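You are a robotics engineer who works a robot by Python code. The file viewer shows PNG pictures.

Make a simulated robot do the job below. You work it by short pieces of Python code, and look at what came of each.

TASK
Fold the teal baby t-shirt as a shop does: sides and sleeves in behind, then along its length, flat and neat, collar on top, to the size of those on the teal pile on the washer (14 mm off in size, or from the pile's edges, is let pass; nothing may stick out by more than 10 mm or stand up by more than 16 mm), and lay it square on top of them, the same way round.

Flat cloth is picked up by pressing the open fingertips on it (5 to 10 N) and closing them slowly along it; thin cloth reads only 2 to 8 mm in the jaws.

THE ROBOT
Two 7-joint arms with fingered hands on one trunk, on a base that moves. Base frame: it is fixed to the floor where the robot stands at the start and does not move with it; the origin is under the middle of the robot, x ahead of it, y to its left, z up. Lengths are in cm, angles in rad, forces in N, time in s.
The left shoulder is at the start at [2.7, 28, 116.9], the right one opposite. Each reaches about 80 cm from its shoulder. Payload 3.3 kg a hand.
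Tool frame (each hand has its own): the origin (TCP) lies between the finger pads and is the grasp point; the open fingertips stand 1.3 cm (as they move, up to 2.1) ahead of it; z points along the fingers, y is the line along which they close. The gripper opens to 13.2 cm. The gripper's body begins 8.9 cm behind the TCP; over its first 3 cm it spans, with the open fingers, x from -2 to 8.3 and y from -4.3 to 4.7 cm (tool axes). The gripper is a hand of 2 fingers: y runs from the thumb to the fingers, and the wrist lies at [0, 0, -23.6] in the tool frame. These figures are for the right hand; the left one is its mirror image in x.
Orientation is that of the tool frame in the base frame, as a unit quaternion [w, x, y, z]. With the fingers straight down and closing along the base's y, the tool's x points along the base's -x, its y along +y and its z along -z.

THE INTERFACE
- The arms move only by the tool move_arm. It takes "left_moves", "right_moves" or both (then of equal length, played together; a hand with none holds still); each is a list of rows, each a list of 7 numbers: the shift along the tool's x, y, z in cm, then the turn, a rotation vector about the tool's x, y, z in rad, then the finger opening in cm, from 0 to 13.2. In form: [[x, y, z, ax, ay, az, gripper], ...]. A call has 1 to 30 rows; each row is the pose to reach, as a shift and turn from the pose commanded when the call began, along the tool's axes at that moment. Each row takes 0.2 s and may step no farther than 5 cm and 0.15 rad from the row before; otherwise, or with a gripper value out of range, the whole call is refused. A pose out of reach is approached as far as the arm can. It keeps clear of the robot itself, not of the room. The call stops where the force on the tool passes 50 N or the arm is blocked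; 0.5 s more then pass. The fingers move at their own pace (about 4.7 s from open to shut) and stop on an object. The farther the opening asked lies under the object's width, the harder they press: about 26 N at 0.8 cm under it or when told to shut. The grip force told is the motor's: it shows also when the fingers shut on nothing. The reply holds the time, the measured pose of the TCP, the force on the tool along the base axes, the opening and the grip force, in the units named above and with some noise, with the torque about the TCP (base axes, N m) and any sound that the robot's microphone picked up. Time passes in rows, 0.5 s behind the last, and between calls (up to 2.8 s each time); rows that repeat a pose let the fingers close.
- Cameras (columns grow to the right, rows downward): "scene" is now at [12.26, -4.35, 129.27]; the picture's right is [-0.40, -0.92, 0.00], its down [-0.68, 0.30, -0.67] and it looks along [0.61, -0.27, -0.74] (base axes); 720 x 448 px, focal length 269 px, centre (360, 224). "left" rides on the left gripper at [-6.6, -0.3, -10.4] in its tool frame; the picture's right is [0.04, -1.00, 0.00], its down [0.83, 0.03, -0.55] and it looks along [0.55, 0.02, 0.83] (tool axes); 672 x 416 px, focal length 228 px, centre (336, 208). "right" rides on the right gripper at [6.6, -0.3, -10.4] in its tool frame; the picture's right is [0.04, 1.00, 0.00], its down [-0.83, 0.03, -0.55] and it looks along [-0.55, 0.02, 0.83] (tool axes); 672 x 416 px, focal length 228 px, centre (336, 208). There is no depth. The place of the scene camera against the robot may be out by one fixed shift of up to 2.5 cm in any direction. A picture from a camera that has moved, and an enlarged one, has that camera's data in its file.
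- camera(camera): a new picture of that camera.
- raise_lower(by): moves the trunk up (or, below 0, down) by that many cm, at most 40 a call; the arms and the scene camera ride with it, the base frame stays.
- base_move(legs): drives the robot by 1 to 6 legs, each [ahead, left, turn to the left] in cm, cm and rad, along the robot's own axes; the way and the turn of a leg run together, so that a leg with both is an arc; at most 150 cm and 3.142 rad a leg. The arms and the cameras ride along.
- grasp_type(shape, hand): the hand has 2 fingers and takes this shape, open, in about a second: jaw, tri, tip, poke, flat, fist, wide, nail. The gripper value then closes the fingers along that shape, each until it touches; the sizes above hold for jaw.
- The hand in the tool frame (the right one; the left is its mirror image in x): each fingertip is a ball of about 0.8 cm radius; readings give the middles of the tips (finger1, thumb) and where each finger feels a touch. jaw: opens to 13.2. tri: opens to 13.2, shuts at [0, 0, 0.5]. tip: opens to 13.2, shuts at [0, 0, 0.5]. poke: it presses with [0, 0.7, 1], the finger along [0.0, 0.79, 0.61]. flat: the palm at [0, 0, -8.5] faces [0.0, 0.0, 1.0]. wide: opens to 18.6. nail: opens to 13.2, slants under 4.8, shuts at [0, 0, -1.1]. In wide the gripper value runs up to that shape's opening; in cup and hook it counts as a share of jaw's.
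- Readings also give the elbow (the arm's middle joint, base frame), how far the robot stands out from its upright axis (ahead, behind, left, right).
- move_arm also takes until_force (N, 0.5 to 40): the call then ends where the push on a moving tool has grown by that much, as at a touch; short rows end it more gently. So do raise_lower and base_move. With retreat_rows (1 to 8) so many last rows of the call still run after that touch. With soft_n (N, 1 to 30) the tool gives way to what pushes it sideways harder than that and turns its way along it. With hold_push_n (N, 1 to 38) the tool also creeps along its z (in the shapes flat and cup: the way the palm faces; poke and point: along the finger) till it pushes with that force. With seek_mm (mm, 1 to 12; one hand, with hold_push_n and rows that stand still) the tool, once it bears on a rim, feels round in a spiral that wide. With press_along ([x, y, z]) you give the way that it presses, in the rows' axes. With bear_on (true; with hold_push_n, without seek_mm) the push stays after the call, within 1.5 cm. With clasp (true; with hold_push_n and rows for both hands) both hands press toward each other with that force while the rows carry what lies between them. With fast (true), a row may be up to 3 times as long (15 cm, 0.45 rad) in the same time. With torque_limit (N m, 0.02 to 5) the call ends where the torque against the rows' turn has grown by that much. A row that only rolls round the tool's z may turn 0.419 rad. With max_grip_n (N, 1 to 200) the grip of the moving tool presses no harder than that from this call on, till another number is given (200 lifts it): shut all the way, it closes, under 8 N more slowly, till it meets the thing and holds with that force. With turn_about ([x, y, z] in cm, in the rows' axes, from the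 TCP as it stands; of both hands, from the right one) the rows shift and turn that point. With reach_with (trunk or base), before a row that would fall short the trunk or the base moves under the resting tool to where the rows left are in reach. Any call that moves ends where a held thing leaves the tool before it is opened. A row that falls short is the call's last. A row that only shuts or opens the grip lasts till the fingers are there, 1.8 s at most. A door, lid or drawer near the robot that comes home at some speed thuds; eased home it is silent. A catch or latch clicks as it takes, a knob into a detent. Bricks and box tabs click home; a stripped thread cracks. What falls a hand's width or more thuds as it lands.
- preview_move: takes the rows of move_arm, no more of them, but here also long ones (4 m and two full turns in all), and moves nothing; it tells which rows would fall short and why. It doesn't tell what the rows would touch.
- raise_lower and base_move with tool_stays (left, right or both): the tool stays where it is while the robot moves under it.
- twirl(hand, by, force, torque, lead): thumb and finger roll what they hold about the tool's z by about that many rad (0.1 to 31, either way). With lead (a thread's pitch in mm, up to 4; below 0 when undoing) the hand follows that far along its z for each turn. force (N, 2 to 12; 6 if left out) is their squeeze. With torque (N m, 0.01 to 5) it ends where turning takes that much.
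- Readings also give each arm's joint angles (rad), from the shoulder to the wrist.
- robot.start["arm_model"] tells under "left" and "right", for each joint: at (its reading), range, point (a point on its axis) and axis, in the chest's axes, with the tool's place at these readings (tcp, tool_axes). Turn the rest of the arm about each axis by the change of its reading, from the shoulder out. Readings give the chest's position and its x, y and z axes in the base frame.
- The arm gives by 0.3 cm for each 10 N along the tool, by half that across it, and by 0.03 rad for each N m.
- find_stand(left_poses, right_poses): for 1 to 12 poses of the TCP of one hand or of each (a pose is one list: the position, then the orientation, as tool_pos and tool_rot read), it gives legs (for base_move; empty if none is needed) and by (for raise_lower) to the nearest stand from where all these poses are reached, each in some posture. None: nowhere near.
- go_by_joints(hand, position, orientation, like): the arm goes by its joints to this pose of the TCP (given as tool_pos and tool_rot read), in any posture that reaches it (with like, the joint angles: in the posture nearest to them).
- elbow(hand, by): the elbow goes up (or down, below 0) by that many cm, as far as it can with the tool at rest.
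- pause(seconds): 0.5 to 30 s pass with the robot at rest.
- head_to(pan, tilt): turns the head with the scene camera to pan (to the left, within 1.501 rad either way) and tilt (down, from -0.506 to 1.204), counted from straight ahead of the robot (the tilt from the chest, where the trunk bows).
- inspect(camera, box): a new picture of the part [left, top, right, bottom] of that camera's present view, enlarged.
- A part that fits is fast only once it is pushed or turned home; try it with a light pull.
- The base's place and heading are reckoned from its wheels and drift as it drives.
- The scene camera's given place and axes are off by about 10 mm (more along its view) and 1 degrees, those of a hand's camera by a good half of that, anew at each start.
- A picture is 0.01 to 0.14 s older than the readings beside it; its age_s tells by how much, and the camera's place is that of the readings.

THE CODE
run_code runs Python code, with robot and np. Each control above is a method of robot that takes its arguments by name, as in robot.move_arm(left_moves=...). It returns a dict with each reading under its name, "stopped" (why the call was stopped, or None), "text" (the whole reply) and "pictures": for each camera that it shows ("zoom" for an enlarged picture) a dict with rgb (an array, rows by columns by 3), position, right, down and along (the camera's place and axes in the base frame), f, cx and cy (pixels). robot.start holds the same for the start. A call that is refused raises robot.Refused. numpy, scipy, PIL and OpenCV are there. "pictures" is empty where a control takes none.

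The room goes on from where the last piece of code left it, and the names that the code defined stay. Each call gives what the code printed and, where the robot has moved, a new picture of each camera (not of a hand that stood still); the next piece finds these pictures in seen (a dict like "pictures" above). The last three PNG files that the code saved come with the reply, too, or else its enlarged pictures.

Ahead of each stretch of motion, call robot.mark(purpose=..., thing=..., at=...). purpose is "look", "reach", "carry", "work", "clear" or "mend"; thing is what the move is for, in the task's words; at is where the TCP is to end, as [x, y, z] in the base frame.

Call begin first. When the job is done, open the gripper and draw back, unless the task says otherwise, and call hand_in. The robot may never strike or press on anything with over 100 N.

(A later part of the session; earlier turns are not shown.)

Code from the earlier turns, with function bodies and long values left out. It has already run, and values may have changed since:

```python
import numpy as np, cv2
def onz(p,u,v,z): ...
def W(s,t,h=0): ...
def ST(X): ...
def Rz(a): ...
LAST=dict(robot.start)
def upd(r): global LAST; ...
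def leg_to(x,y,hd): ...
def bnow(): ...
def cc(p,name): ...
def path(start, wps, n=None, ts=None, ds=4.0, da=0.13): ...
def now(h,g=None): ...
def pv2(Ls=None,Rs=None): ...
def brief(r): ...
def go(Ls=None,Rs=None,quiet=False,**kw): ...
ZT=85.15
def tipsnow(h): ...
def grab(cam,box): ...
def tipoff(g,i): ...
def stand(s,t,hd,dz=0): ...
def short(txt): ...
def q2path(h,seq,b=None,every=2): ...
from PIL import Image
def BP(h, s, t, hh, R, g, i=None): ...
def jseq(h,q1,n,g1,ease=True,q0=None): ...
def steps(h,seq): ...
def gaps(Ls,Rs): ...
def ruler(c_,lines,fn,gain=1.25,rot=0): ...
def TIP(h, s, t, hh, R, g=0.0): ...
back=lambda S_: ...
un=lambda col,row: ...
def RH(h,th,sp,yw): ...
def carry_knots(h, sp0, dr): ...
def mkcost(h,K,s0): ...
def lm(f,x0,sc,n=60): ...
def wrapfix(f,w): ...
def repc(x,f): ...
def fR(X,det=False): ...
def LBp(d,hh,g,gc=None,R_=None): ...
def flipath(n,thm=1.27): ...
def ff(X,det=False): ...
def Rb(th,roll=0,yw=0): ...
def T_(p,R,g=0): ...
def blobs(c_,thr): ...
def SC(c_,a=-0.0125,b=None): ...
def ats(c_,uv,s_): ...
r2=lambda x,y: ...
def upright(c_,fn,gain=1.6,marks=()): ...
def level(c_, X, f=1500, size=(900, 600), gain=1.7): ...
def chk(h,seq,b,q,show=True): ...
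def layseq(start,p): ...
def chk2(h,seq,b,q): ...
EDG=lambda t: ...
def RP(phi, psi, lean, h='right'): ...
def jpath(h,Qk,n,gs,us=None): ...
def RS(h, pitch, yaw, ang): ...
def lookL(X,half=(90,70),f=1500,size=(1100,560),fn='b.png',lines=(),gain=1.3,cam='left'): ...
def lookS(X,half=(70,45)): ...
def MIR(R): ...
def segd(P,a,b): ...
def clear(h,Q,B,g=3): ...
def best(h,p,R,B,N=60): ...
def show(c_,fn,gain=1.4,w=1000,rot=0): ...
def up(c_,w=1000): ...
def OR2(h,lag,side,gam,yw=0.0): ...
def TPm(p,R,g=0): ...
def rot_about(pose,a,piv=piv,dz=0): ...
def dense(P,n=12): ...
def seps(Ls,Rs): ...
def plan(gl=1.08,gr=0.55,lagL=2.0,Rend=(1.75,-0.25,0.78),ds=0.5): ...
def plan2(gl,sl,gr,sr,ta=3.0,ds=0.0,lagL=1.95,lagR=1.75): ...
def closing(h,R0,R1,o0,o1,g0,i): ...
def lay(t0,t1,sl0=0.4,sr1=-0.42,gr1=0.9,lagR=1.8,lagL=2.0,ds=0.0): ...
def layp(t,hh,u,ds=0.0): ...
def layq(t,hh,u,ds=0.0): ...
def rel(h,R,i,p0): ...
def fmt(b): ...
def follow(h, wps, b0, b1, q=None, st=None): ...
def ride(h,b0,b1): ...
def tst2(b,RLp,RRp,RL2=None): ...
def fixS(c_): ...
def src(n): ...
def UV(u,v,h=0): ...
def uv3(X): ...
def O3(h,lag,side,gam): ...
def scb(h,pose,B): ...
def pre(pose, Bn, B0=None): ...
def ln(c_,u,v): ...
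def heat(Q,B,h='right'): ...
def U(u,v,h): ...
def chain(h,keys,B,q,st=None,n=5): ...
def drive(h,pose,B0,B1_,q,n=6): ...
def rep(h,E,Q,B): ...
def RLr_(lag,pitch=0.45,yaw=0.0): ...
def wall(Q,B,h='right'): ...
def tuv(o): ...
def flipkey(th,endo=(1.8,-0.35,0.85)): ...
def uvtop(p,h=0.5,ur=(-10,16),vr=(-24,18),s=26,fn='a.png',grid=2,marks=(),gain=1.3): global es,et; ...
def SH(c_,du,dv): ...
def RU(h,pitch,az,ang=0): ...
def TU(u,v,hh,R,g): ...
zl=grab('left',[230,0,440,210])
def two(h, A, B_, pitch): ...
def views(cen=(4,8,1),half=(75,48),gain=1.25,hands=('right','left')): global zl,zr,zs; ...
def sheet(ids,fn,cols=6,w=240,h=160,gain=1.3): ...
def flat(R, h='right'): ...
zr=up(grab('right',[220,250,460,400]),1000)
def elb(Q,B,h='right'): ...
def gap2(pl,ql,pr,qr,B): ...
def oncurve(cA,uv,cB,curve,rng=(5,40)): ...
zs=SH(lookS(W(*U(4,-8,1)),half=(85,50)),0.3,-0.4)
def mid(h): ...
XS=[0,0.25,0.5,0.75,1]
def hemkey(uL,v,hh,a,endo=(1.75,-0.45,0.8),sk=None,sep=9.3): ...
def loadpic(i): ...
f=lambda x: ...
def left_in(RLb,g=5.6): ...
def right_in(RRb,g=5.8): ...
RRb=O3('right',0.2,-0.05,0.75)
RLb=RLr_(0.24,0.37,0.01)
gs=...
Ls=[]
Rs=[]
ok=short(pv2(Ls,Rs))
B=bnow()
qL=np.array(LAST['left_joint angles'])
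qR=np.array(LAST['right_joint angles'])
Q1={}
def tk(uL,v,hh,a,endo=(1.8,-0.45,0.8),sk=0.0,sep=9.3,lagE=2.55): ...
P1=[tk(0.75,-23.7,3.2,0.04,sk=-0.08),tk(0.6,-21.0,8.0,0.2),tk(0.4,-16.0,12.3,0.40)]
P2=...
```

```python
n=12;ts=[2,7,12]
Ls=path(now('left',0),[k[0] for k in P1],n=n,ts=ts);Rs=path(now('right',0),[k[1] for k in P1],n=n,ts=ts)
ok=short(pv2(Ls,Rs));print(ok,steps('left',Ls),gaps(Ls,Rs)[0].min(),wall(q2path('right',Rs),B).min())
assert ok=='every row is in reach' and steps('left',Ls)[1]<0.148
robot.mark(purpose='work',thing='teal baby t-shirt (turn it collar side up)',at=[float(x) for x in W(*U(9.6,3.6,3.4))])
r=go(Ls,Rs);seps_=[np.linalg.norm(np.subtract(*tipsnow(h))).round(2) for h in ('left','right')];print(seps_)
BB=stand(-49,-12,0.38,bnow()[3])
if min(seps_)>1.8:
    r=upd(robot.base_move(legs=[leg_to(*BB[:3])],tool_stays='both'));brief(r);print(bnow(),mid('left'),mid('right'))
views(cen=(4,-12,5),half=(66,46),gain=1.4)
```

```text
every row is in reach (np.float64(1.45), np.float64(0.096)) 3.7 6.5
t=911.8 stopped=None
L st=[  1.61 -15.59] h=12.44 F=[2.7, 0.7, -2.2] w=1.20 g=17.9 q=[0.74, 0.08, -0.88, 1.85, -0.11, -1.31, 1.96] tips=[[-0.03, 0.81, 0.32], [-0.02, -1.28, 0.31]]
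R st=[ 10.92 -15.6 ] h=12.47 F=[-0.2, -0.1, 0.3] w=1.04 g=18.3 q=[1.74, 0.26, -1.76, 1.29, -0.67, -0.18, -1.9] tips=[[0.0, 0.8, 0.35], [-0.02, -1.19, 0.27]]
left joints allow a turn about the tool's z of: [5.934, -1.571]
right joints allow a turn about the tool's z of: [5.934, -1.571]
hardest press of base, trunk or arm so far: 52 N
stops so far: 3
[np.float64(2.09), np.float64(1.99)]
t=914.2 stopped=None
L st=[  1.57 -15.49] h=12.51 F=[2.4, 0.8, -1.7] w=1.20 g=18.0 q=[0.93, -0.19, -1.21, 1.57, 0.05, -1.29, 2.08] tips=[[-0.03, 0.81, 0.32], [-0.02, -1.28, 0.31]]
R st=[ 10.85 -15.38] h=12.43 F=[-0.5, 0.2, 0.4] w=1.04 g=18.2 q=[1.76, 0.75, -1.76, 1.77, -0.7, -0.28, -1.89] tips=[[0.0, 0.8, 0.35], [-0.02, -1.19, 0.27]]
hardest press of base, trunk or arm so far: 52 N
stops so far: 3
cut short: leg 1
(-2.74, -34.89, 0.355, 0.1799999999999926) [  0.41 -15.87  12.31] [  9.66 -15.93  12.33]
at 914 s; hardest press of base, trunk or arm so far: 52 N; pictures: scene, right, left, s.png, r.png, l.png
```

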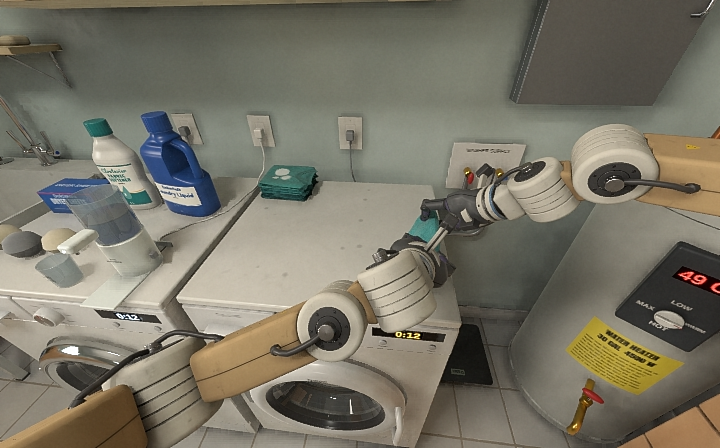

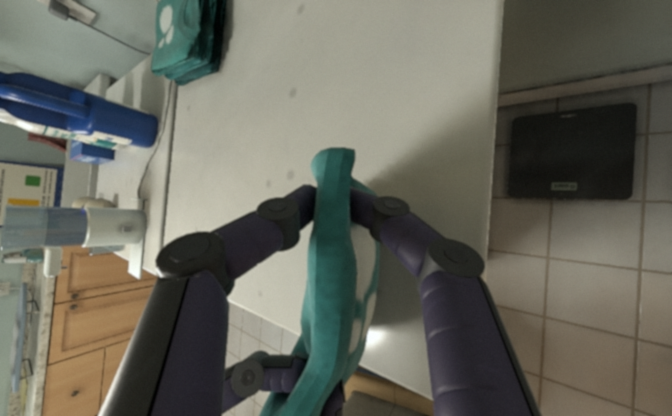

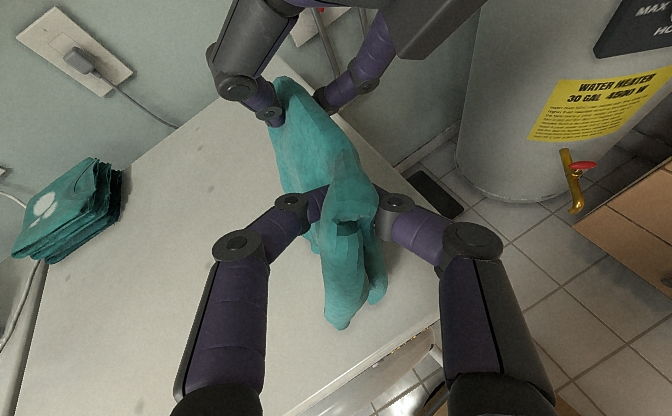

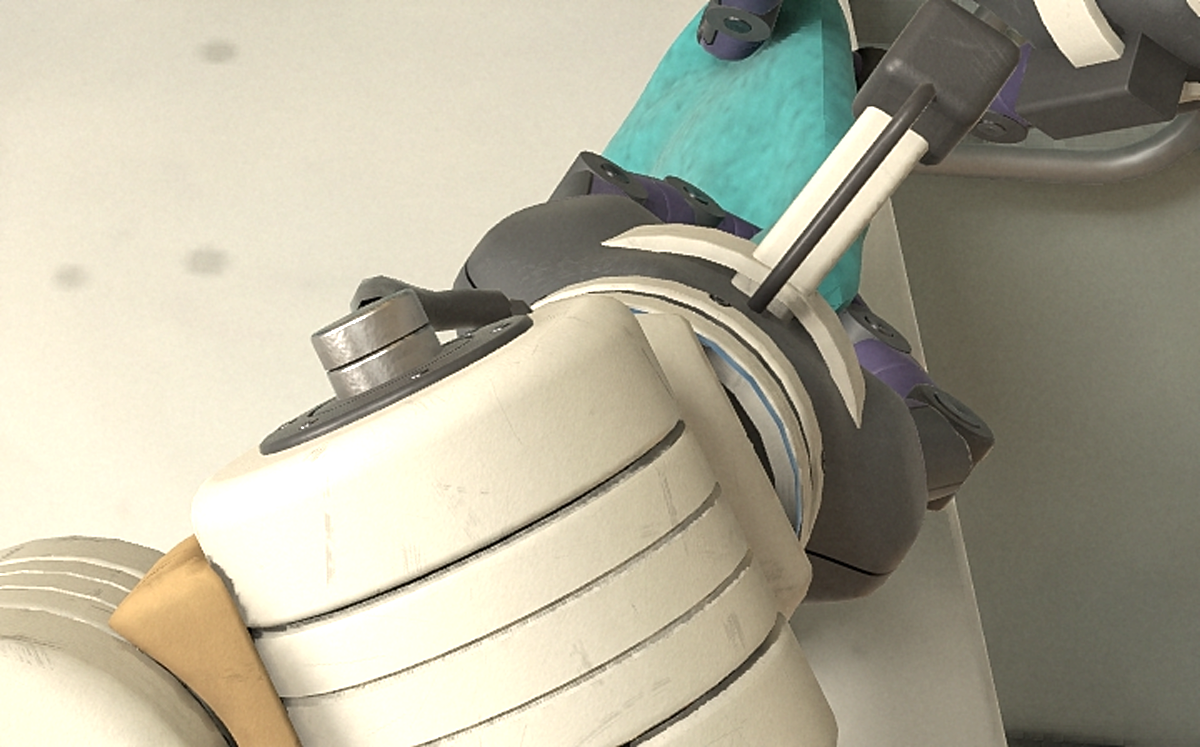

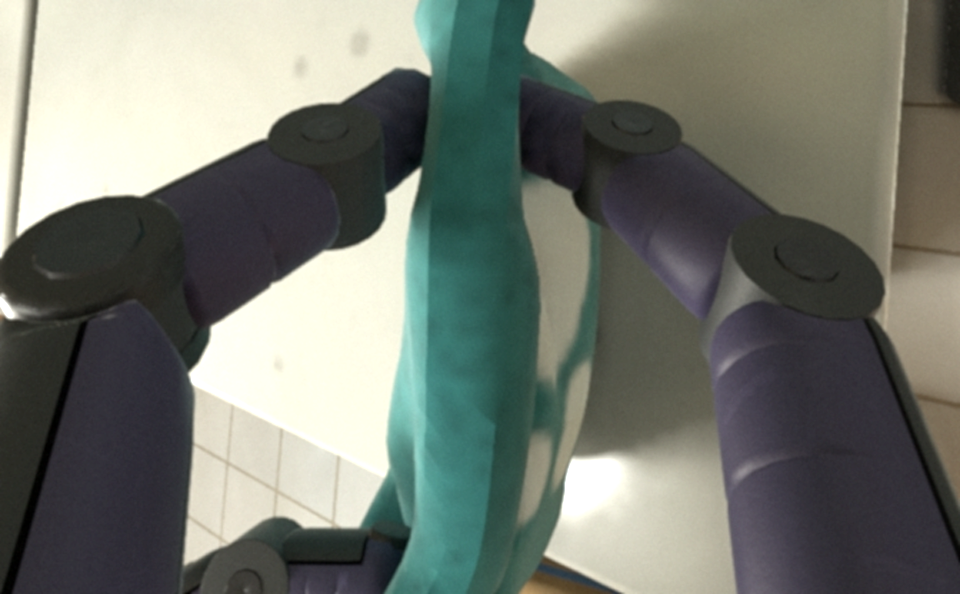

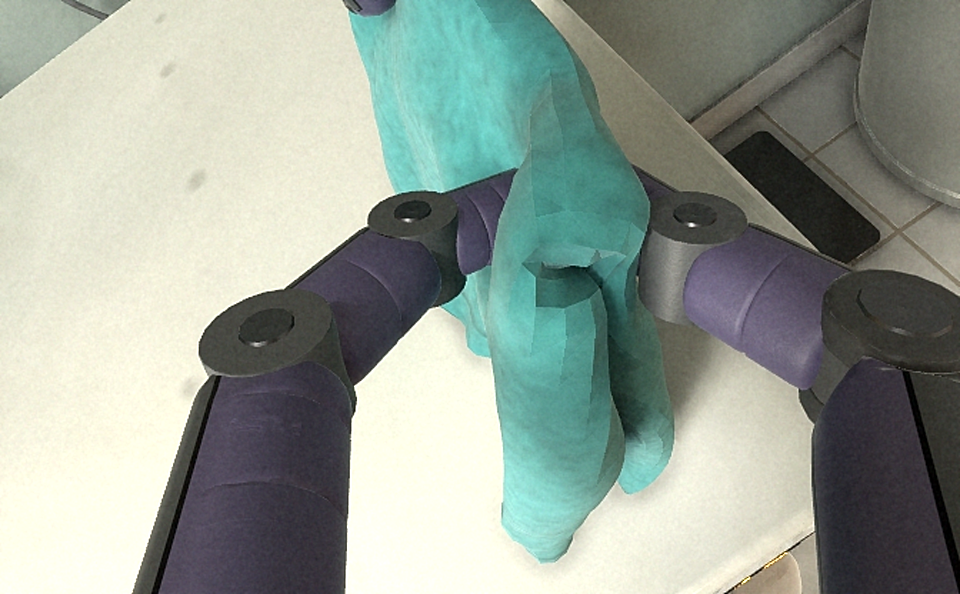

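```python
B=bnow();print(ST(np.r_[B[:2],0]))
P2=[tk(0.4,-15.0,14.6,0.46),tk(0.4,-13.6,16.0,0.51),tk(0.4,-10.6,15.0,0.57),tk(0.4,-7.6,13.1,0.65),tk(0.4,-3.7,9.8,0.76),tk(0.4,-0.2,6.2,0.88)]
ts=[2,3.5,6,8.5,12,15.5];n=16
Ls=path(now('left',0),[k[0] for k in P2],n=n,ts=ts);Rs=path(now('right',0),[k[1] for k in P2],n=n,ts=ts)
ok=short(pv2(Ls,Rs));gp=gaps(Ls,Rs)[0];print(ok,steps('left',Ls),steps('right',Rs),gp,q2path('right',Rs)[:,1].min(),q2path('left',Ls)[:,1].min())
assert ok=='every row is in reach' and steps('left',Ls)[1]<0.148 and gp.min()>1
r=go(Ls,Rs);print(mid('left'),mid('right'),[np.linalg.norm(np.subtract(*tipsnow(h))).round(2) for h in ('left','right')])
views(cen=(4,-8,2),half=(70,50),gain=1.4)
fr=cc(robot.camera(camera='right')['pictures']['right'],'right');uvtop(fr,h=1.2,ur=(-8,17),vr=(-22,6),s=34,fn='r.png',grid=2)
```

```text
[-49.4080549  -13.65968654]
every row is in reach (np.float64(1.43), np.float64(0.101)) (np.float64(1.42), np.float64(0.056)) [3.9 3.8 3.6 3.4 3.3 3.3 3.2 3.2 3.2 2.9 2.7 2.4 2.2 2.  1.8 1.6] -0.13959739208680869 -0.20280123625145233
t=918.8 stopped=None
L st=[ 0.1  -0.01] h=6.19 F=[1.7, 1.0, -2.1] w=1.03 g=17.6 q=[0.7, 0.1, -1.27, 1.79, 0.82, -1.2, 2.57] tips=[[-0.03, 0.81, 0.32], [-0.02, -1.28, 0.31]]
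R st=[9.49 0.53] h=6.49 F=[-0.2, 0.0, 0.6] w=1.03 g=17.8 q=[1.77, -0.13, -2.0, 1.13, -0.94, -0.37, -2.07] tips=[[0.0, 0.8, 0.35], [-0.02, -1.19, 0.27]]
left joints allow a turn about the tool's z of: [5.76, -0.873]
right joints allow a turn about the tool's z of: [6.283, -1.222]
hardest press of base, trunk or arm so far: 52 N
stops so far: 3
[ 0.44 -0.21  6.2 ] [ 9.63 -0.04  6.24] [np.float64(2.09), np.float64(1.99)]
at 920 s; hardest press of base, trunk or arm so far: 52 N; pictures: scene, right, left, s.png, l.png, r.png
```

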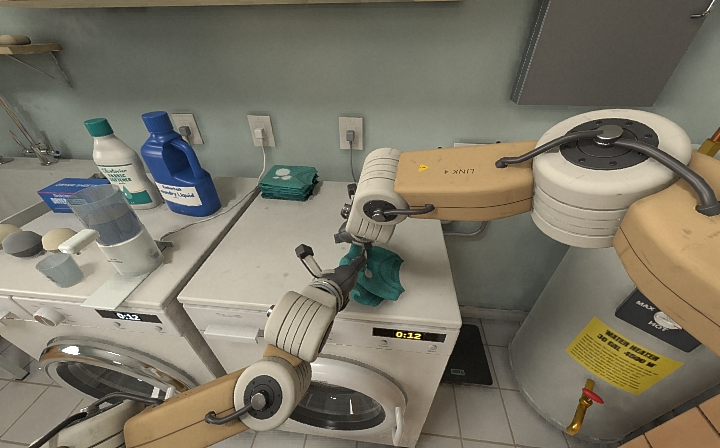

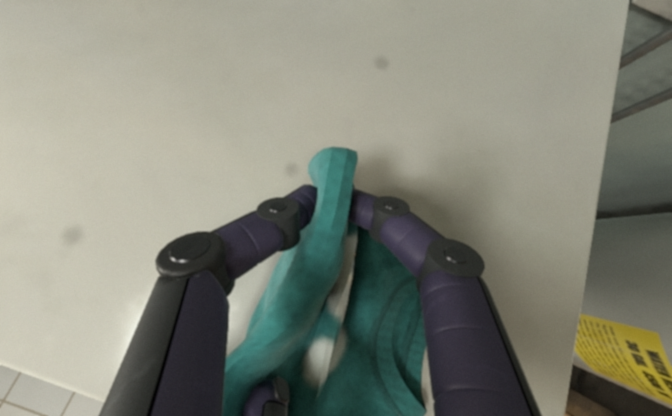

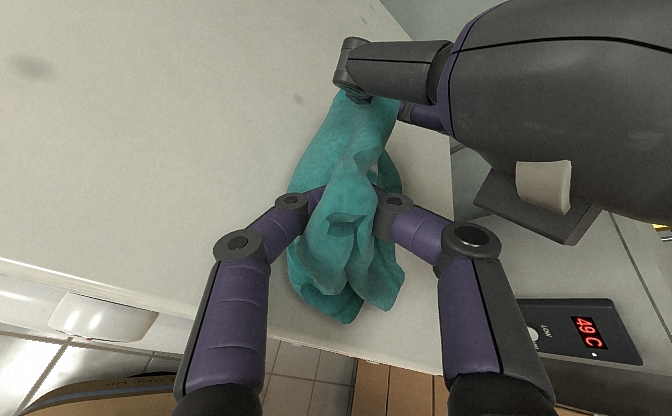

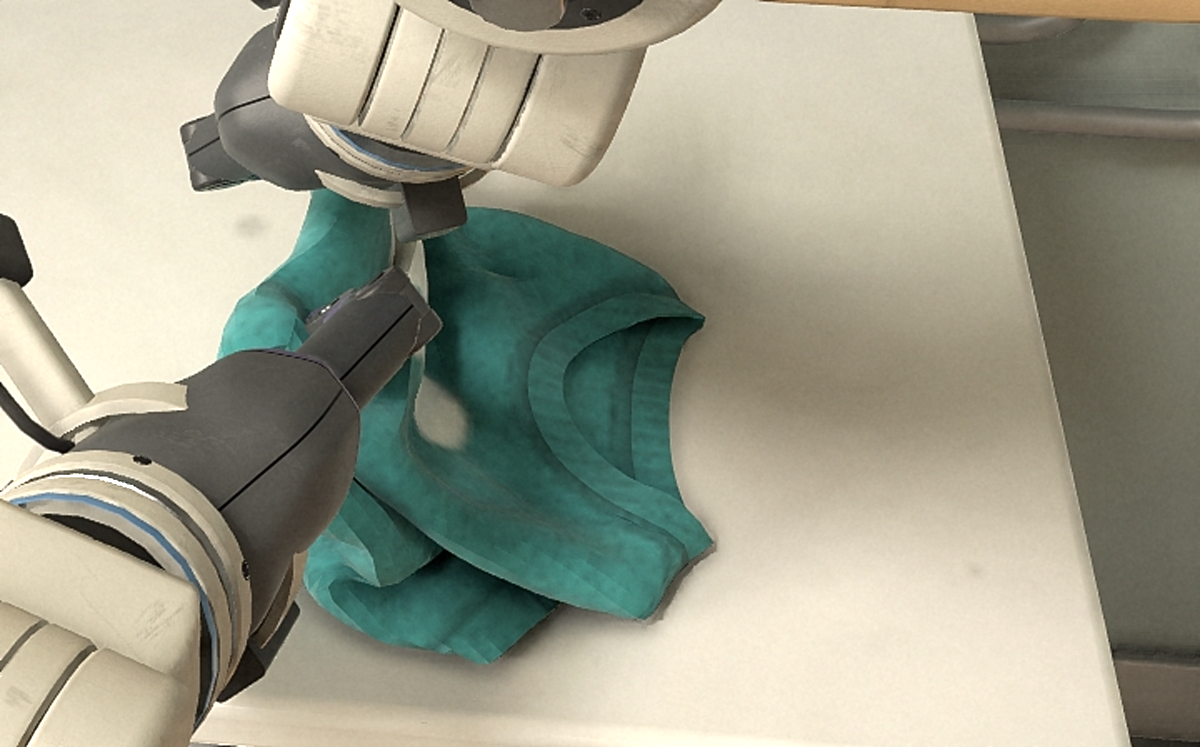

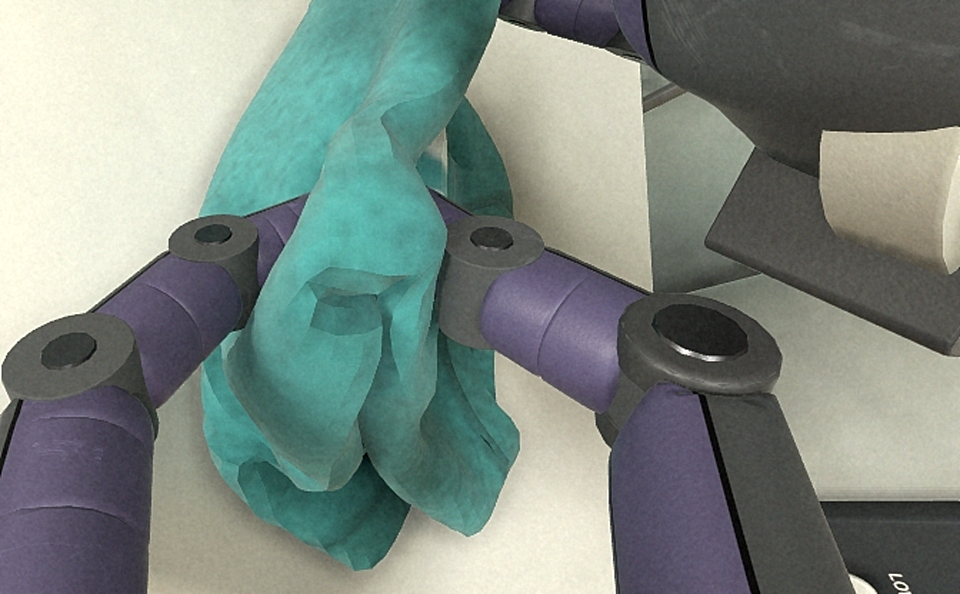

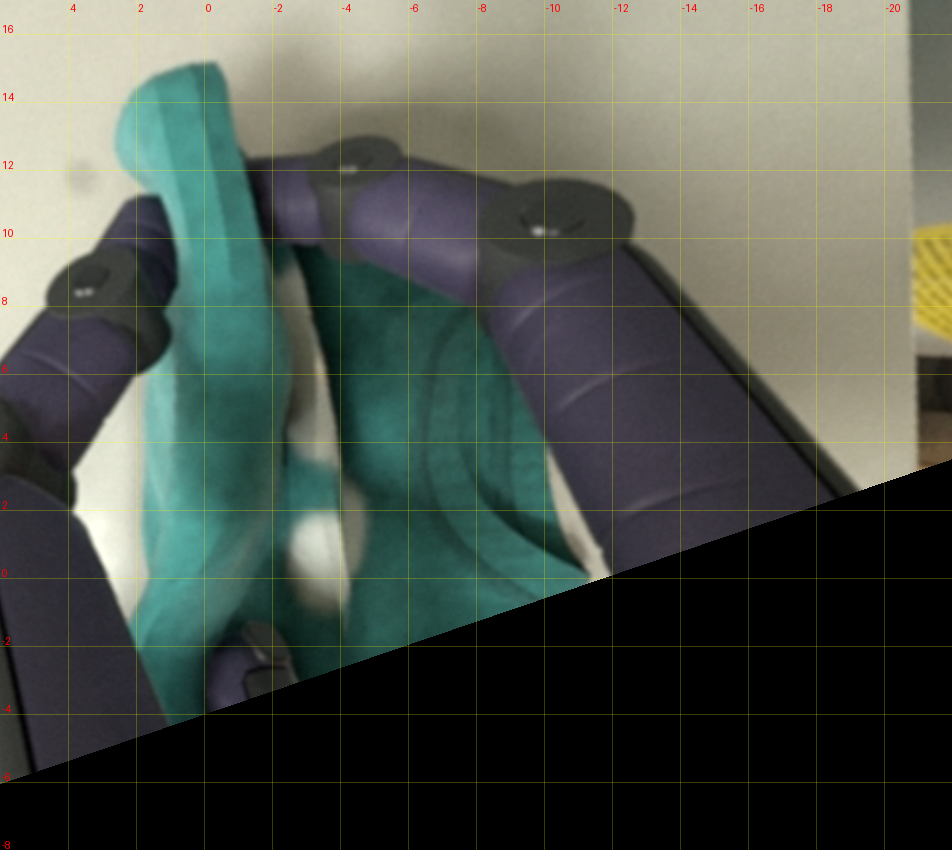

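```python
P3=[tk(0.4,-3.5,10.0,0.76),tk(0.4,-7.5,14.3,0.64),tk(0.4,-11.5,17.0,0.56)]
ts=[3.5,7.5,11];n=11
Ls=path(now('left',0),[k[0] for k in P3],n=n,ts=ts);Rs=path(now('right',0),[k[1] for k in P3],n=n,ts=ts)
ok=short(pv2(Ls,Rs));gp=gaps(Ls,Rs)[0];print(ok,steps('left',Ls),gp.min())
assert ok=='every row is in reach' and steps('left',Ls)[1]<0.148 and gp.min()>1
robot.mark(purpose='mend',thing='teal baby t-shirt (hem half splayed in the turn-over)',at=[float(x) for x in Rs[-1][0]])
r=go(Ls,Rs);print(mid('left'),mid('right'))
views(cen=(4,-12,5),half=(60,50),gain=1.4)
```

```text
every row is in reach (np.float64(1.5), np.float64(0.079)) 1.7
t=926.9 stopped=None
L st=[  1.06 -11.1 ] h=17.08 F=[2.3, 1.4, -2.1] w=1.03 g=18.4 q=[0.93, -0.18, -1.19, 1.71, 0.49, -1.46, 2.09] tips=[[-0.03, 0.81, 0.32], [-0.02, -1.28, 0.31]]
R st=[ 10.62 -11.14] h=17.16 F=[-0.5, -0.2, 0.1] w=1.03 g=17.7 q=[1.94, 0.44, -1.74, 1.58, -1.03, -0.22, -1.82] tips=[[0.0, 0.8, 0.35], [-0.02, -1.19, 0.27]]
left joints allow a turn about the tool's z of: [6.283, -0.524]
right joints allow a turn about the tool's z of: [5.061, -1.571]
hardest press of base, trunk or arm so far: 52 N
stops so far: 3
[  0.35 -11.44  16.97] [  9.78 -11.71  16.99]
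at 928 s; hardest press of base, trunk or arm so far: 52 N; pictures: scene, right, left, s.png, r.png, l.png
```

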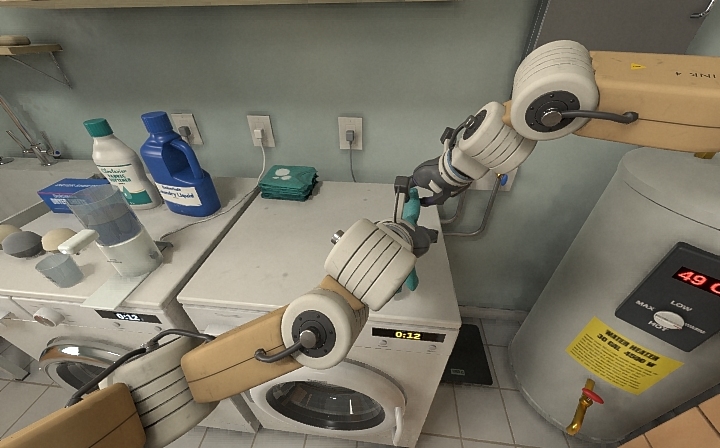

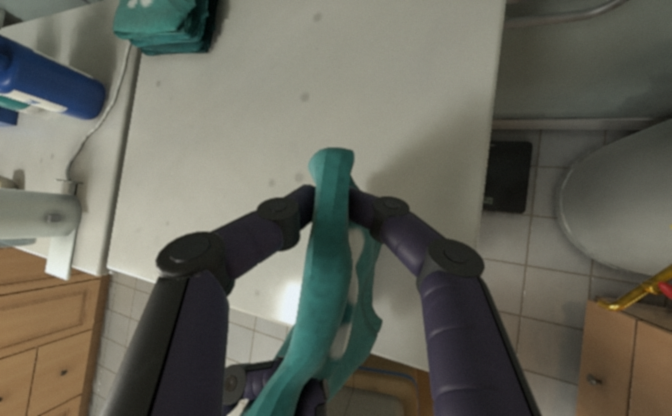

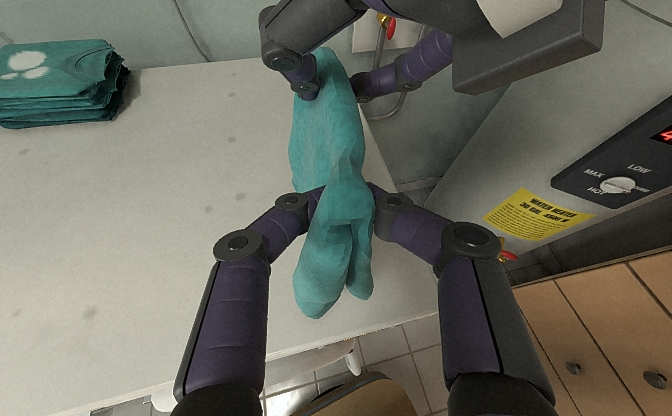

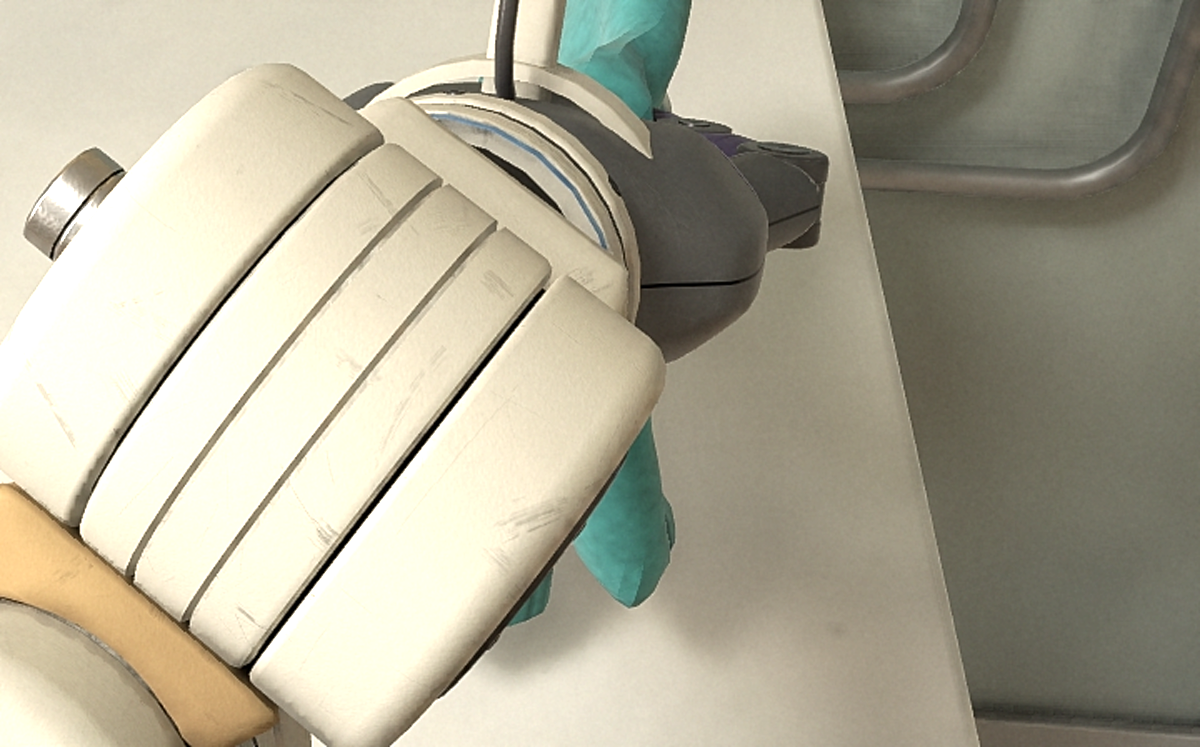

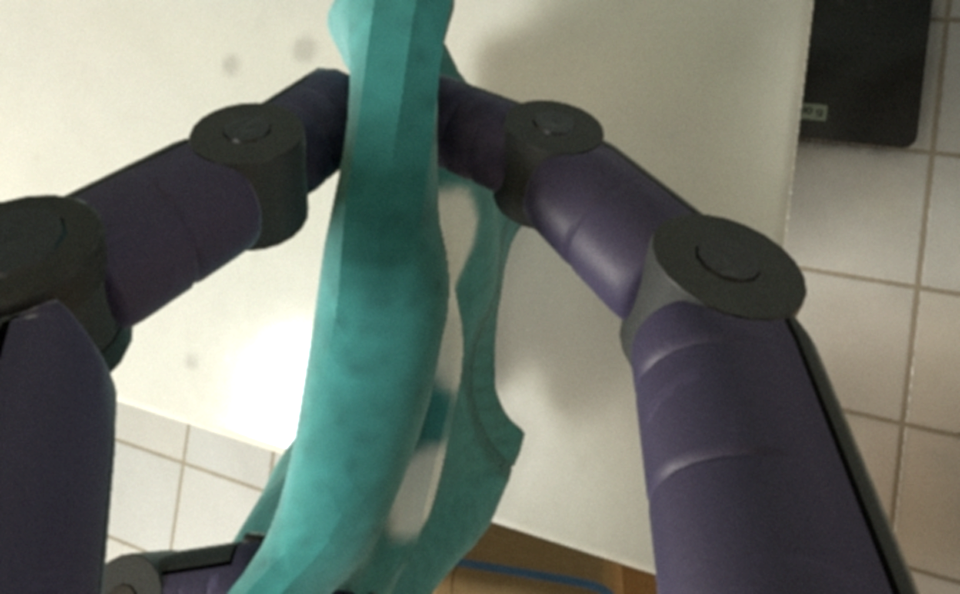

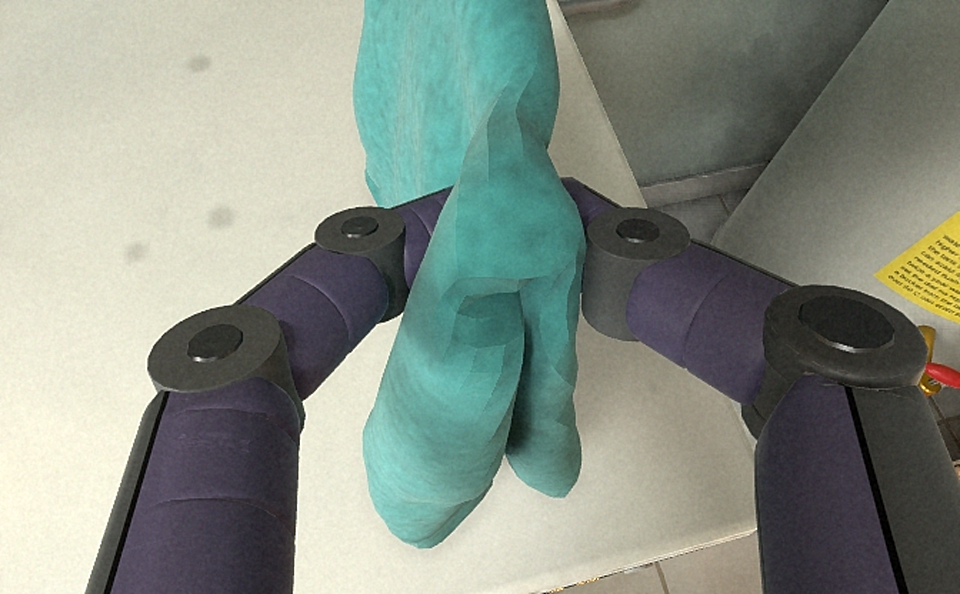

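```python
ZS=up(SH(zs,-0.15,-0.4),1200);ZL=up(zl,960);ZR=up(zr,960)
print('near shoulder',tuv([(ZS,635,606),(ZL,565,496)]))
print('near hem',tuv([(ZS,510,625),(ZL,422,548)]))
print('near neck',tuv([(ZS,675,530),(ZR,522,432)]))
for uv in [(422,548),(380,510),(490,485)]: print(uv,[uv3(onz(ZL,*uv,ZT+h_)).tolist() for h_ in (2.5,3.5)])
print(uv3(ZL['position']),uv3(ZR['position']),uv3(ZS['position']))
z1=up(grab('left',[275,150,395,330]),600);Image.fromarray(np.clip(z1['rgb']*1.7,0,255).astype('u1')).save('l.png')
z2=up(grab('right',[230,130,420,416]),560);Image.fromarray(np.clip(z2['rgb']*1.4,0,255).astype('u1')).save('r.png')
```

```text
near shoulder (array([ -3.94, -13.33,   4.9 ]), array([0.12, 0.12]))
near hem (array([-4.56, -9.17,  4.67]), array([1.12, 1.12]))
near neck (array([ -0.64, -14.35,   4.31]), array([0.3, 0.3]))
(422, 548) [[-4.31, -7.97, 2.5], [-4.37, -8.01, 3.5]]
(380, 510) [[-2.69, -6.66, 2.5], [-2.81, -6.75, 3.5]]
(490, 485) [[-2.73, -10.93, 2.5], [-2.86, -10.85, 3.5]]
[-5.81 -8.93 27.77] [  9.18 -15.82  28.01] [-38.33  -8.5   46.65]
at 931 s; hardest press of base, trunk or arm so far: 52 N; pictures: l.png, r.png
```

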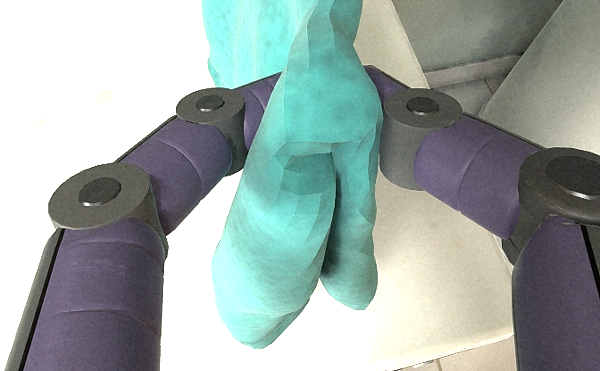

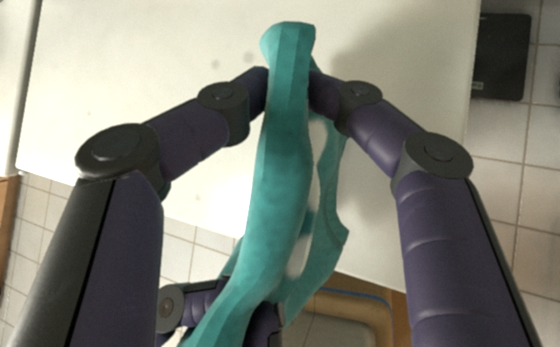

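```python
B=bnow();qL=np.array(LAST['left_joint angles']);qR=np.array(LAST['right_joint angles'])
def ride(p,B0,B1): Rr=Rz(B1[2]-B0[2]);return (np.array([B1[0],B1[1],0])+Rr@(p[0]-np.array([B0[0],B0[1],0])),Rr@p[1],p[2])
def tk2(uL,v,hh,lagL,ywL,oR,dh=0.0,sk=0.0,sep=9.3,pit=0.47):
    return TIP('left',*U(uL,v+sk,hh-dh),RLr_(lagL,pit,ywL)),TIP('right',*U(uL+sep,v-sk,hh+dh),O3('right',*oR))
for b_ in [(-50.5,-22.5,0.26),(-49.5,-23,0.27),(-49,-24,0.3)]:
    BB=stand(*b_,B[3]);pr=[ride(now(h,0),B,BB) for h in ('left','right')];print(b_,uv3(pr[0][0]),uv3(pr[1][0]),wall(qR,BB))
    P4=[tk2(1.5,-26.3,10,1.65,-0.15,(1.3,-0.12,0.6),dh=0.4),tk2(2.0,-26.0,4.2,1.8,-0.12,(1.4,-0.2,0.65),dh=0.4),tk2(2.2,-22.5,3.4,2.1,-0.06,(1.65,-0.36,0.75),dh=0.15,sk=-0.3),tk2(2.4,-17,3.2,2.3,0,(1.8,-0.45,0.8),sk=-0.4),tk2(2.5,-12,3.2,2.3,0,(1.8,-0.45,0.8),sk=-0.4)]
    for j,(h,q) in enumerate((('left',qL),('right',qR))):
        E,Q=chain(h,[k[j] for k in P4],BB,q,pr[j],n=3);print('  ',rep(h,E,Q,BB),Q[2::3,1].round(2),wall(Q,BB).min() if h=='right' else '')
```

```text
(-50.5, -22.5, 0.26) [ -2.11 -24.62  17.08] [  7.29 -26.38  17.16] [11.4]
   l e0.0 q2 -0.28 db 0.1 [-0.24 -0.28 -0.25 -0.16 -0.  ] 
   r e0.0 q2 -0.30 db 2.9 heat 22.8 [ 0.37  0.33  0.15 -0.08 -0.3 ] 11.899999999999991
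(-49.5, -23, 0.27) [ -1.09 -24.71  17.08] [  8.32 -26.37  17.16] [11.2]
   l e0.0 q2 -0.25 db 0.6 [-0.22 -0.25 -0.23 -0.13  0.03] 
   r e0.0 q2 -0.28 db 3.3 heat 21.6 [ 0.39  0.35  0.16 -0.07 -0.28] 11.499999999999993
(-49, -24, 0.3) [ -0.52 -24.24  17.08] [  8.94 -25.61  17.16] [11.1]
   l e0.0 q2 -0.24 db 0.6 [-0.21 -0.24 -0.22 -0.12  0.03] 
   r e0.0 q2 -0.26 db 3.6 heat 20.3 [ 0.41  0.37  0.18 -0.06 -0.26] 11.299999999999997
at 931 s; hardest press of base, trunk or arm so far: 52 N; pictures: none, as the robot has not moved
```

```python
BB=stand(-49,-24.5,0.3,B[3])
robot.mark(purpose='mend',thing='teal baby t-shirt (draw it up over the edge, halves together)',at=[float(x) for x in W(*U(11.5,-6,3.4))])
r=upd(robot.base_move(legs=[leg_to(*BB[:3])]));brief(r);B=bnow();print(B,mid('left'),mid('right'))
fr=cc(robot.camera(camera='right')['pictures']['right'],'right');uvtop(fr,h=0,ur=(-8,20),vr=(-32,-12),s=30,fn='a.png',grid=2)
P4=[tk2(0.6,-27.2,16.6,1.65,-0.2,(1.25,-0.1,0.6),dh=0.25),tk2(1.5,-27.0,12,1.65,-0.2,(1.3,-0.12,0.6),dh=0.4),tk2(2.0,-26.0,5.0,1.8,-0.14,(1.4,-0.2,0.65),dh=0.4)]
Ls=path(now('left',0),[k[0] for k in P4],n=12,ts=[4,7.5,12]);Rs=path(now('right',0),[k[1] for k in P4],n=12,ts=[4,7.5,12])
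print(short(pv2(Ls,Rs)),gaps(Ls,Rs)[0].min(),wall(q2path('right',Rs),B).min(),q2path('left',Ls)[:,1].min())
```

```text
t=932.9 stopped=None
L st=[  1.55 -24.36] h=17.10 F=[2.6, 0.8, -1.8] w=1.03 g=18.2 q=[0.93, -0.18, -1.19, 1.71, 0.49, -1.46, 2.09] tips=[[-0.03, 0.81, 0.32], [-0.02, -1.28, 0.31]]
R st=[ 11.1  -24.97] h=17.15 F=[-0.4, 0.0, 0.3] w=1.03 g=17.7 q=[1.94, 0.44, -1.74, 1.58, -1.03, -0.22, -1.82] tips=[[0.0, 0.8, 0.35], [-0.02, -1.19, 0.27]]
hardest press of base, trunk or arm so far: 52 N
stops so far: 3
(-1.22, -45.46, 0.306, 0.2599999999999909) [ -0.31 -24.72  16.99] [  9.1  -25.54  16.98]
every row is in reach 2.9 9.799999999999997 -0.2487182687746453
at 933 s; hardest press of base, trunk or arm so far: 52 N; pictures: scene, right, left, a.png
```

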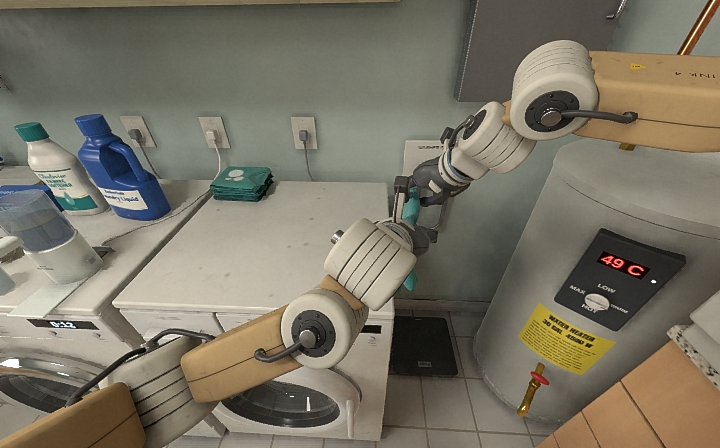

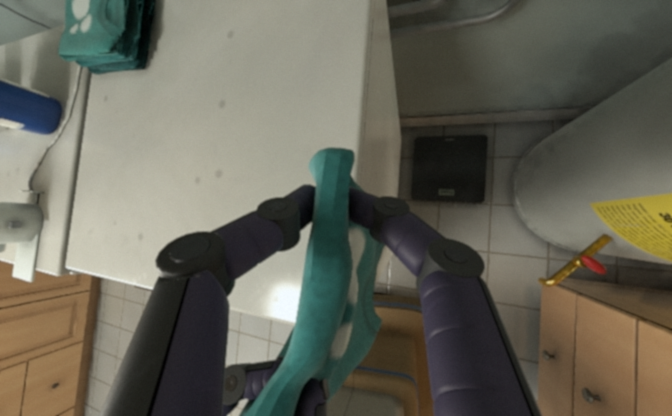

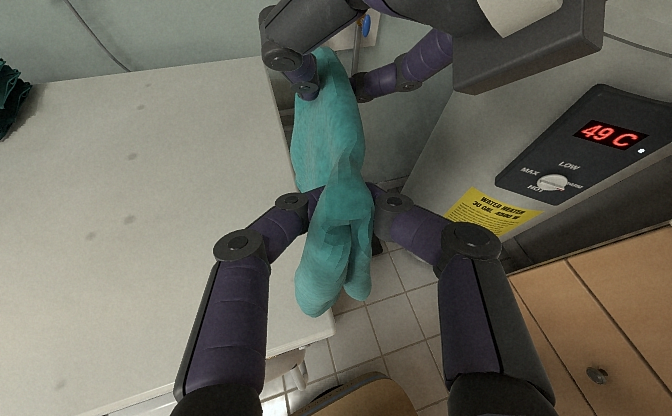

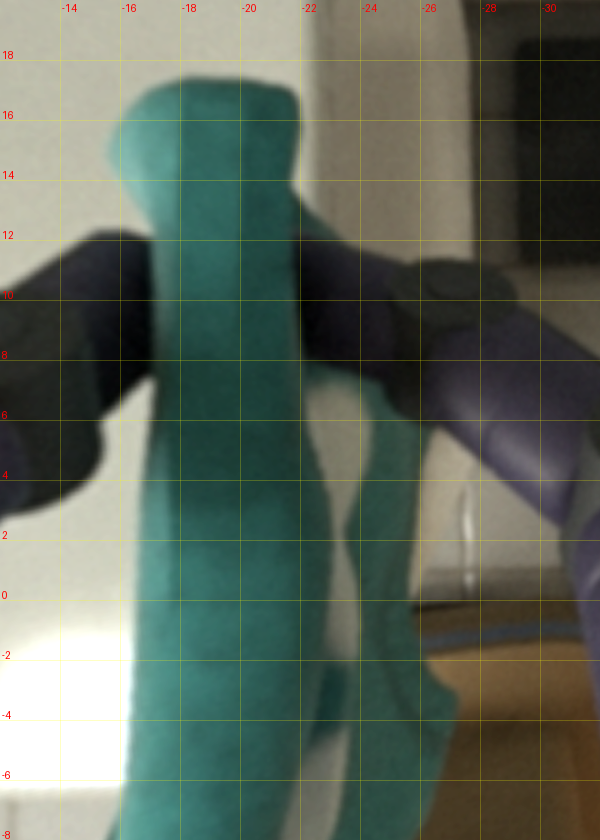

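```python
P4=[tk2(0.6,-27.7,16.8,1.65,-0.24,(1.25,-0.1,0.6),dh=0.25,sk=-0.3),tk2(1.5,-27.6,12.5,1.65,-0.24,(1.3,-0.12,0.6),dh=0.4,sk=-0.3),tk2(2.0,-26.0,5.0,1.8,-0.14,(1.4,-0.2,0.65),dh=0.4)]
Ls=path(now('left',0),[k[0] for k in P4],n=13,ts=[5,8.5,13]);Rs=path(now('right',0),[k[1] for k in P4],n=13,ts=[5,8.5,13])
ok=short(pv2(Ls,Rs));print(ok,gaps(Ls,Rs)[0].min(),q2path('left',Ls)[:,1].min());assert ok=='every row is in reach'
r=go(Ls,Rs);print(mid('left'),mid('right'),wall(LAST['right_joint angles'],bnow()));views(cen=(5,-25,-3),half=(50,50),gain=1.5)
```

```text
every row is in reach 2.9 -0.26874119427563586
t=939.7 stopped=None
L st=[  3.96 -25.53] h=4.69 F=[2.7, 0.9, -1.7] w=1.03 g=18.0 q=[0.86, -0.18, -1.44, 1.36, 0.52, -1.12, 2.52] tips=[[-0.03, 0.81, 0.32], [-0.02, -1.28, 0.31]]
R st=[ 13.3  -25.29] h=5.62 F=[-0.4, -0.4, 0.5] w=1.03 g=18.2 q=[1.74, 0.37, -1.9, 1.46, -0.81, -0.36, -2.12] tips=[[0.0, 0.8, 0.35], [0.03, -1.09, 0.3]]
left joints allow a turn about the tool's z of: [3.142, -0.175]
right joints allow a turn about the tool's z of: [6.283, -1.222]
hardest press of base, trunk or arm so far: 52 N
stops so far: 3
[  2.03 -26.07   4.62] [ 11.28 -26.1    5.41] [12.1]
at 941 s; hardest press of base, trunk or arm so far: 52 N; pictures: scene, right, left, s.png, r.png, l.png
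```

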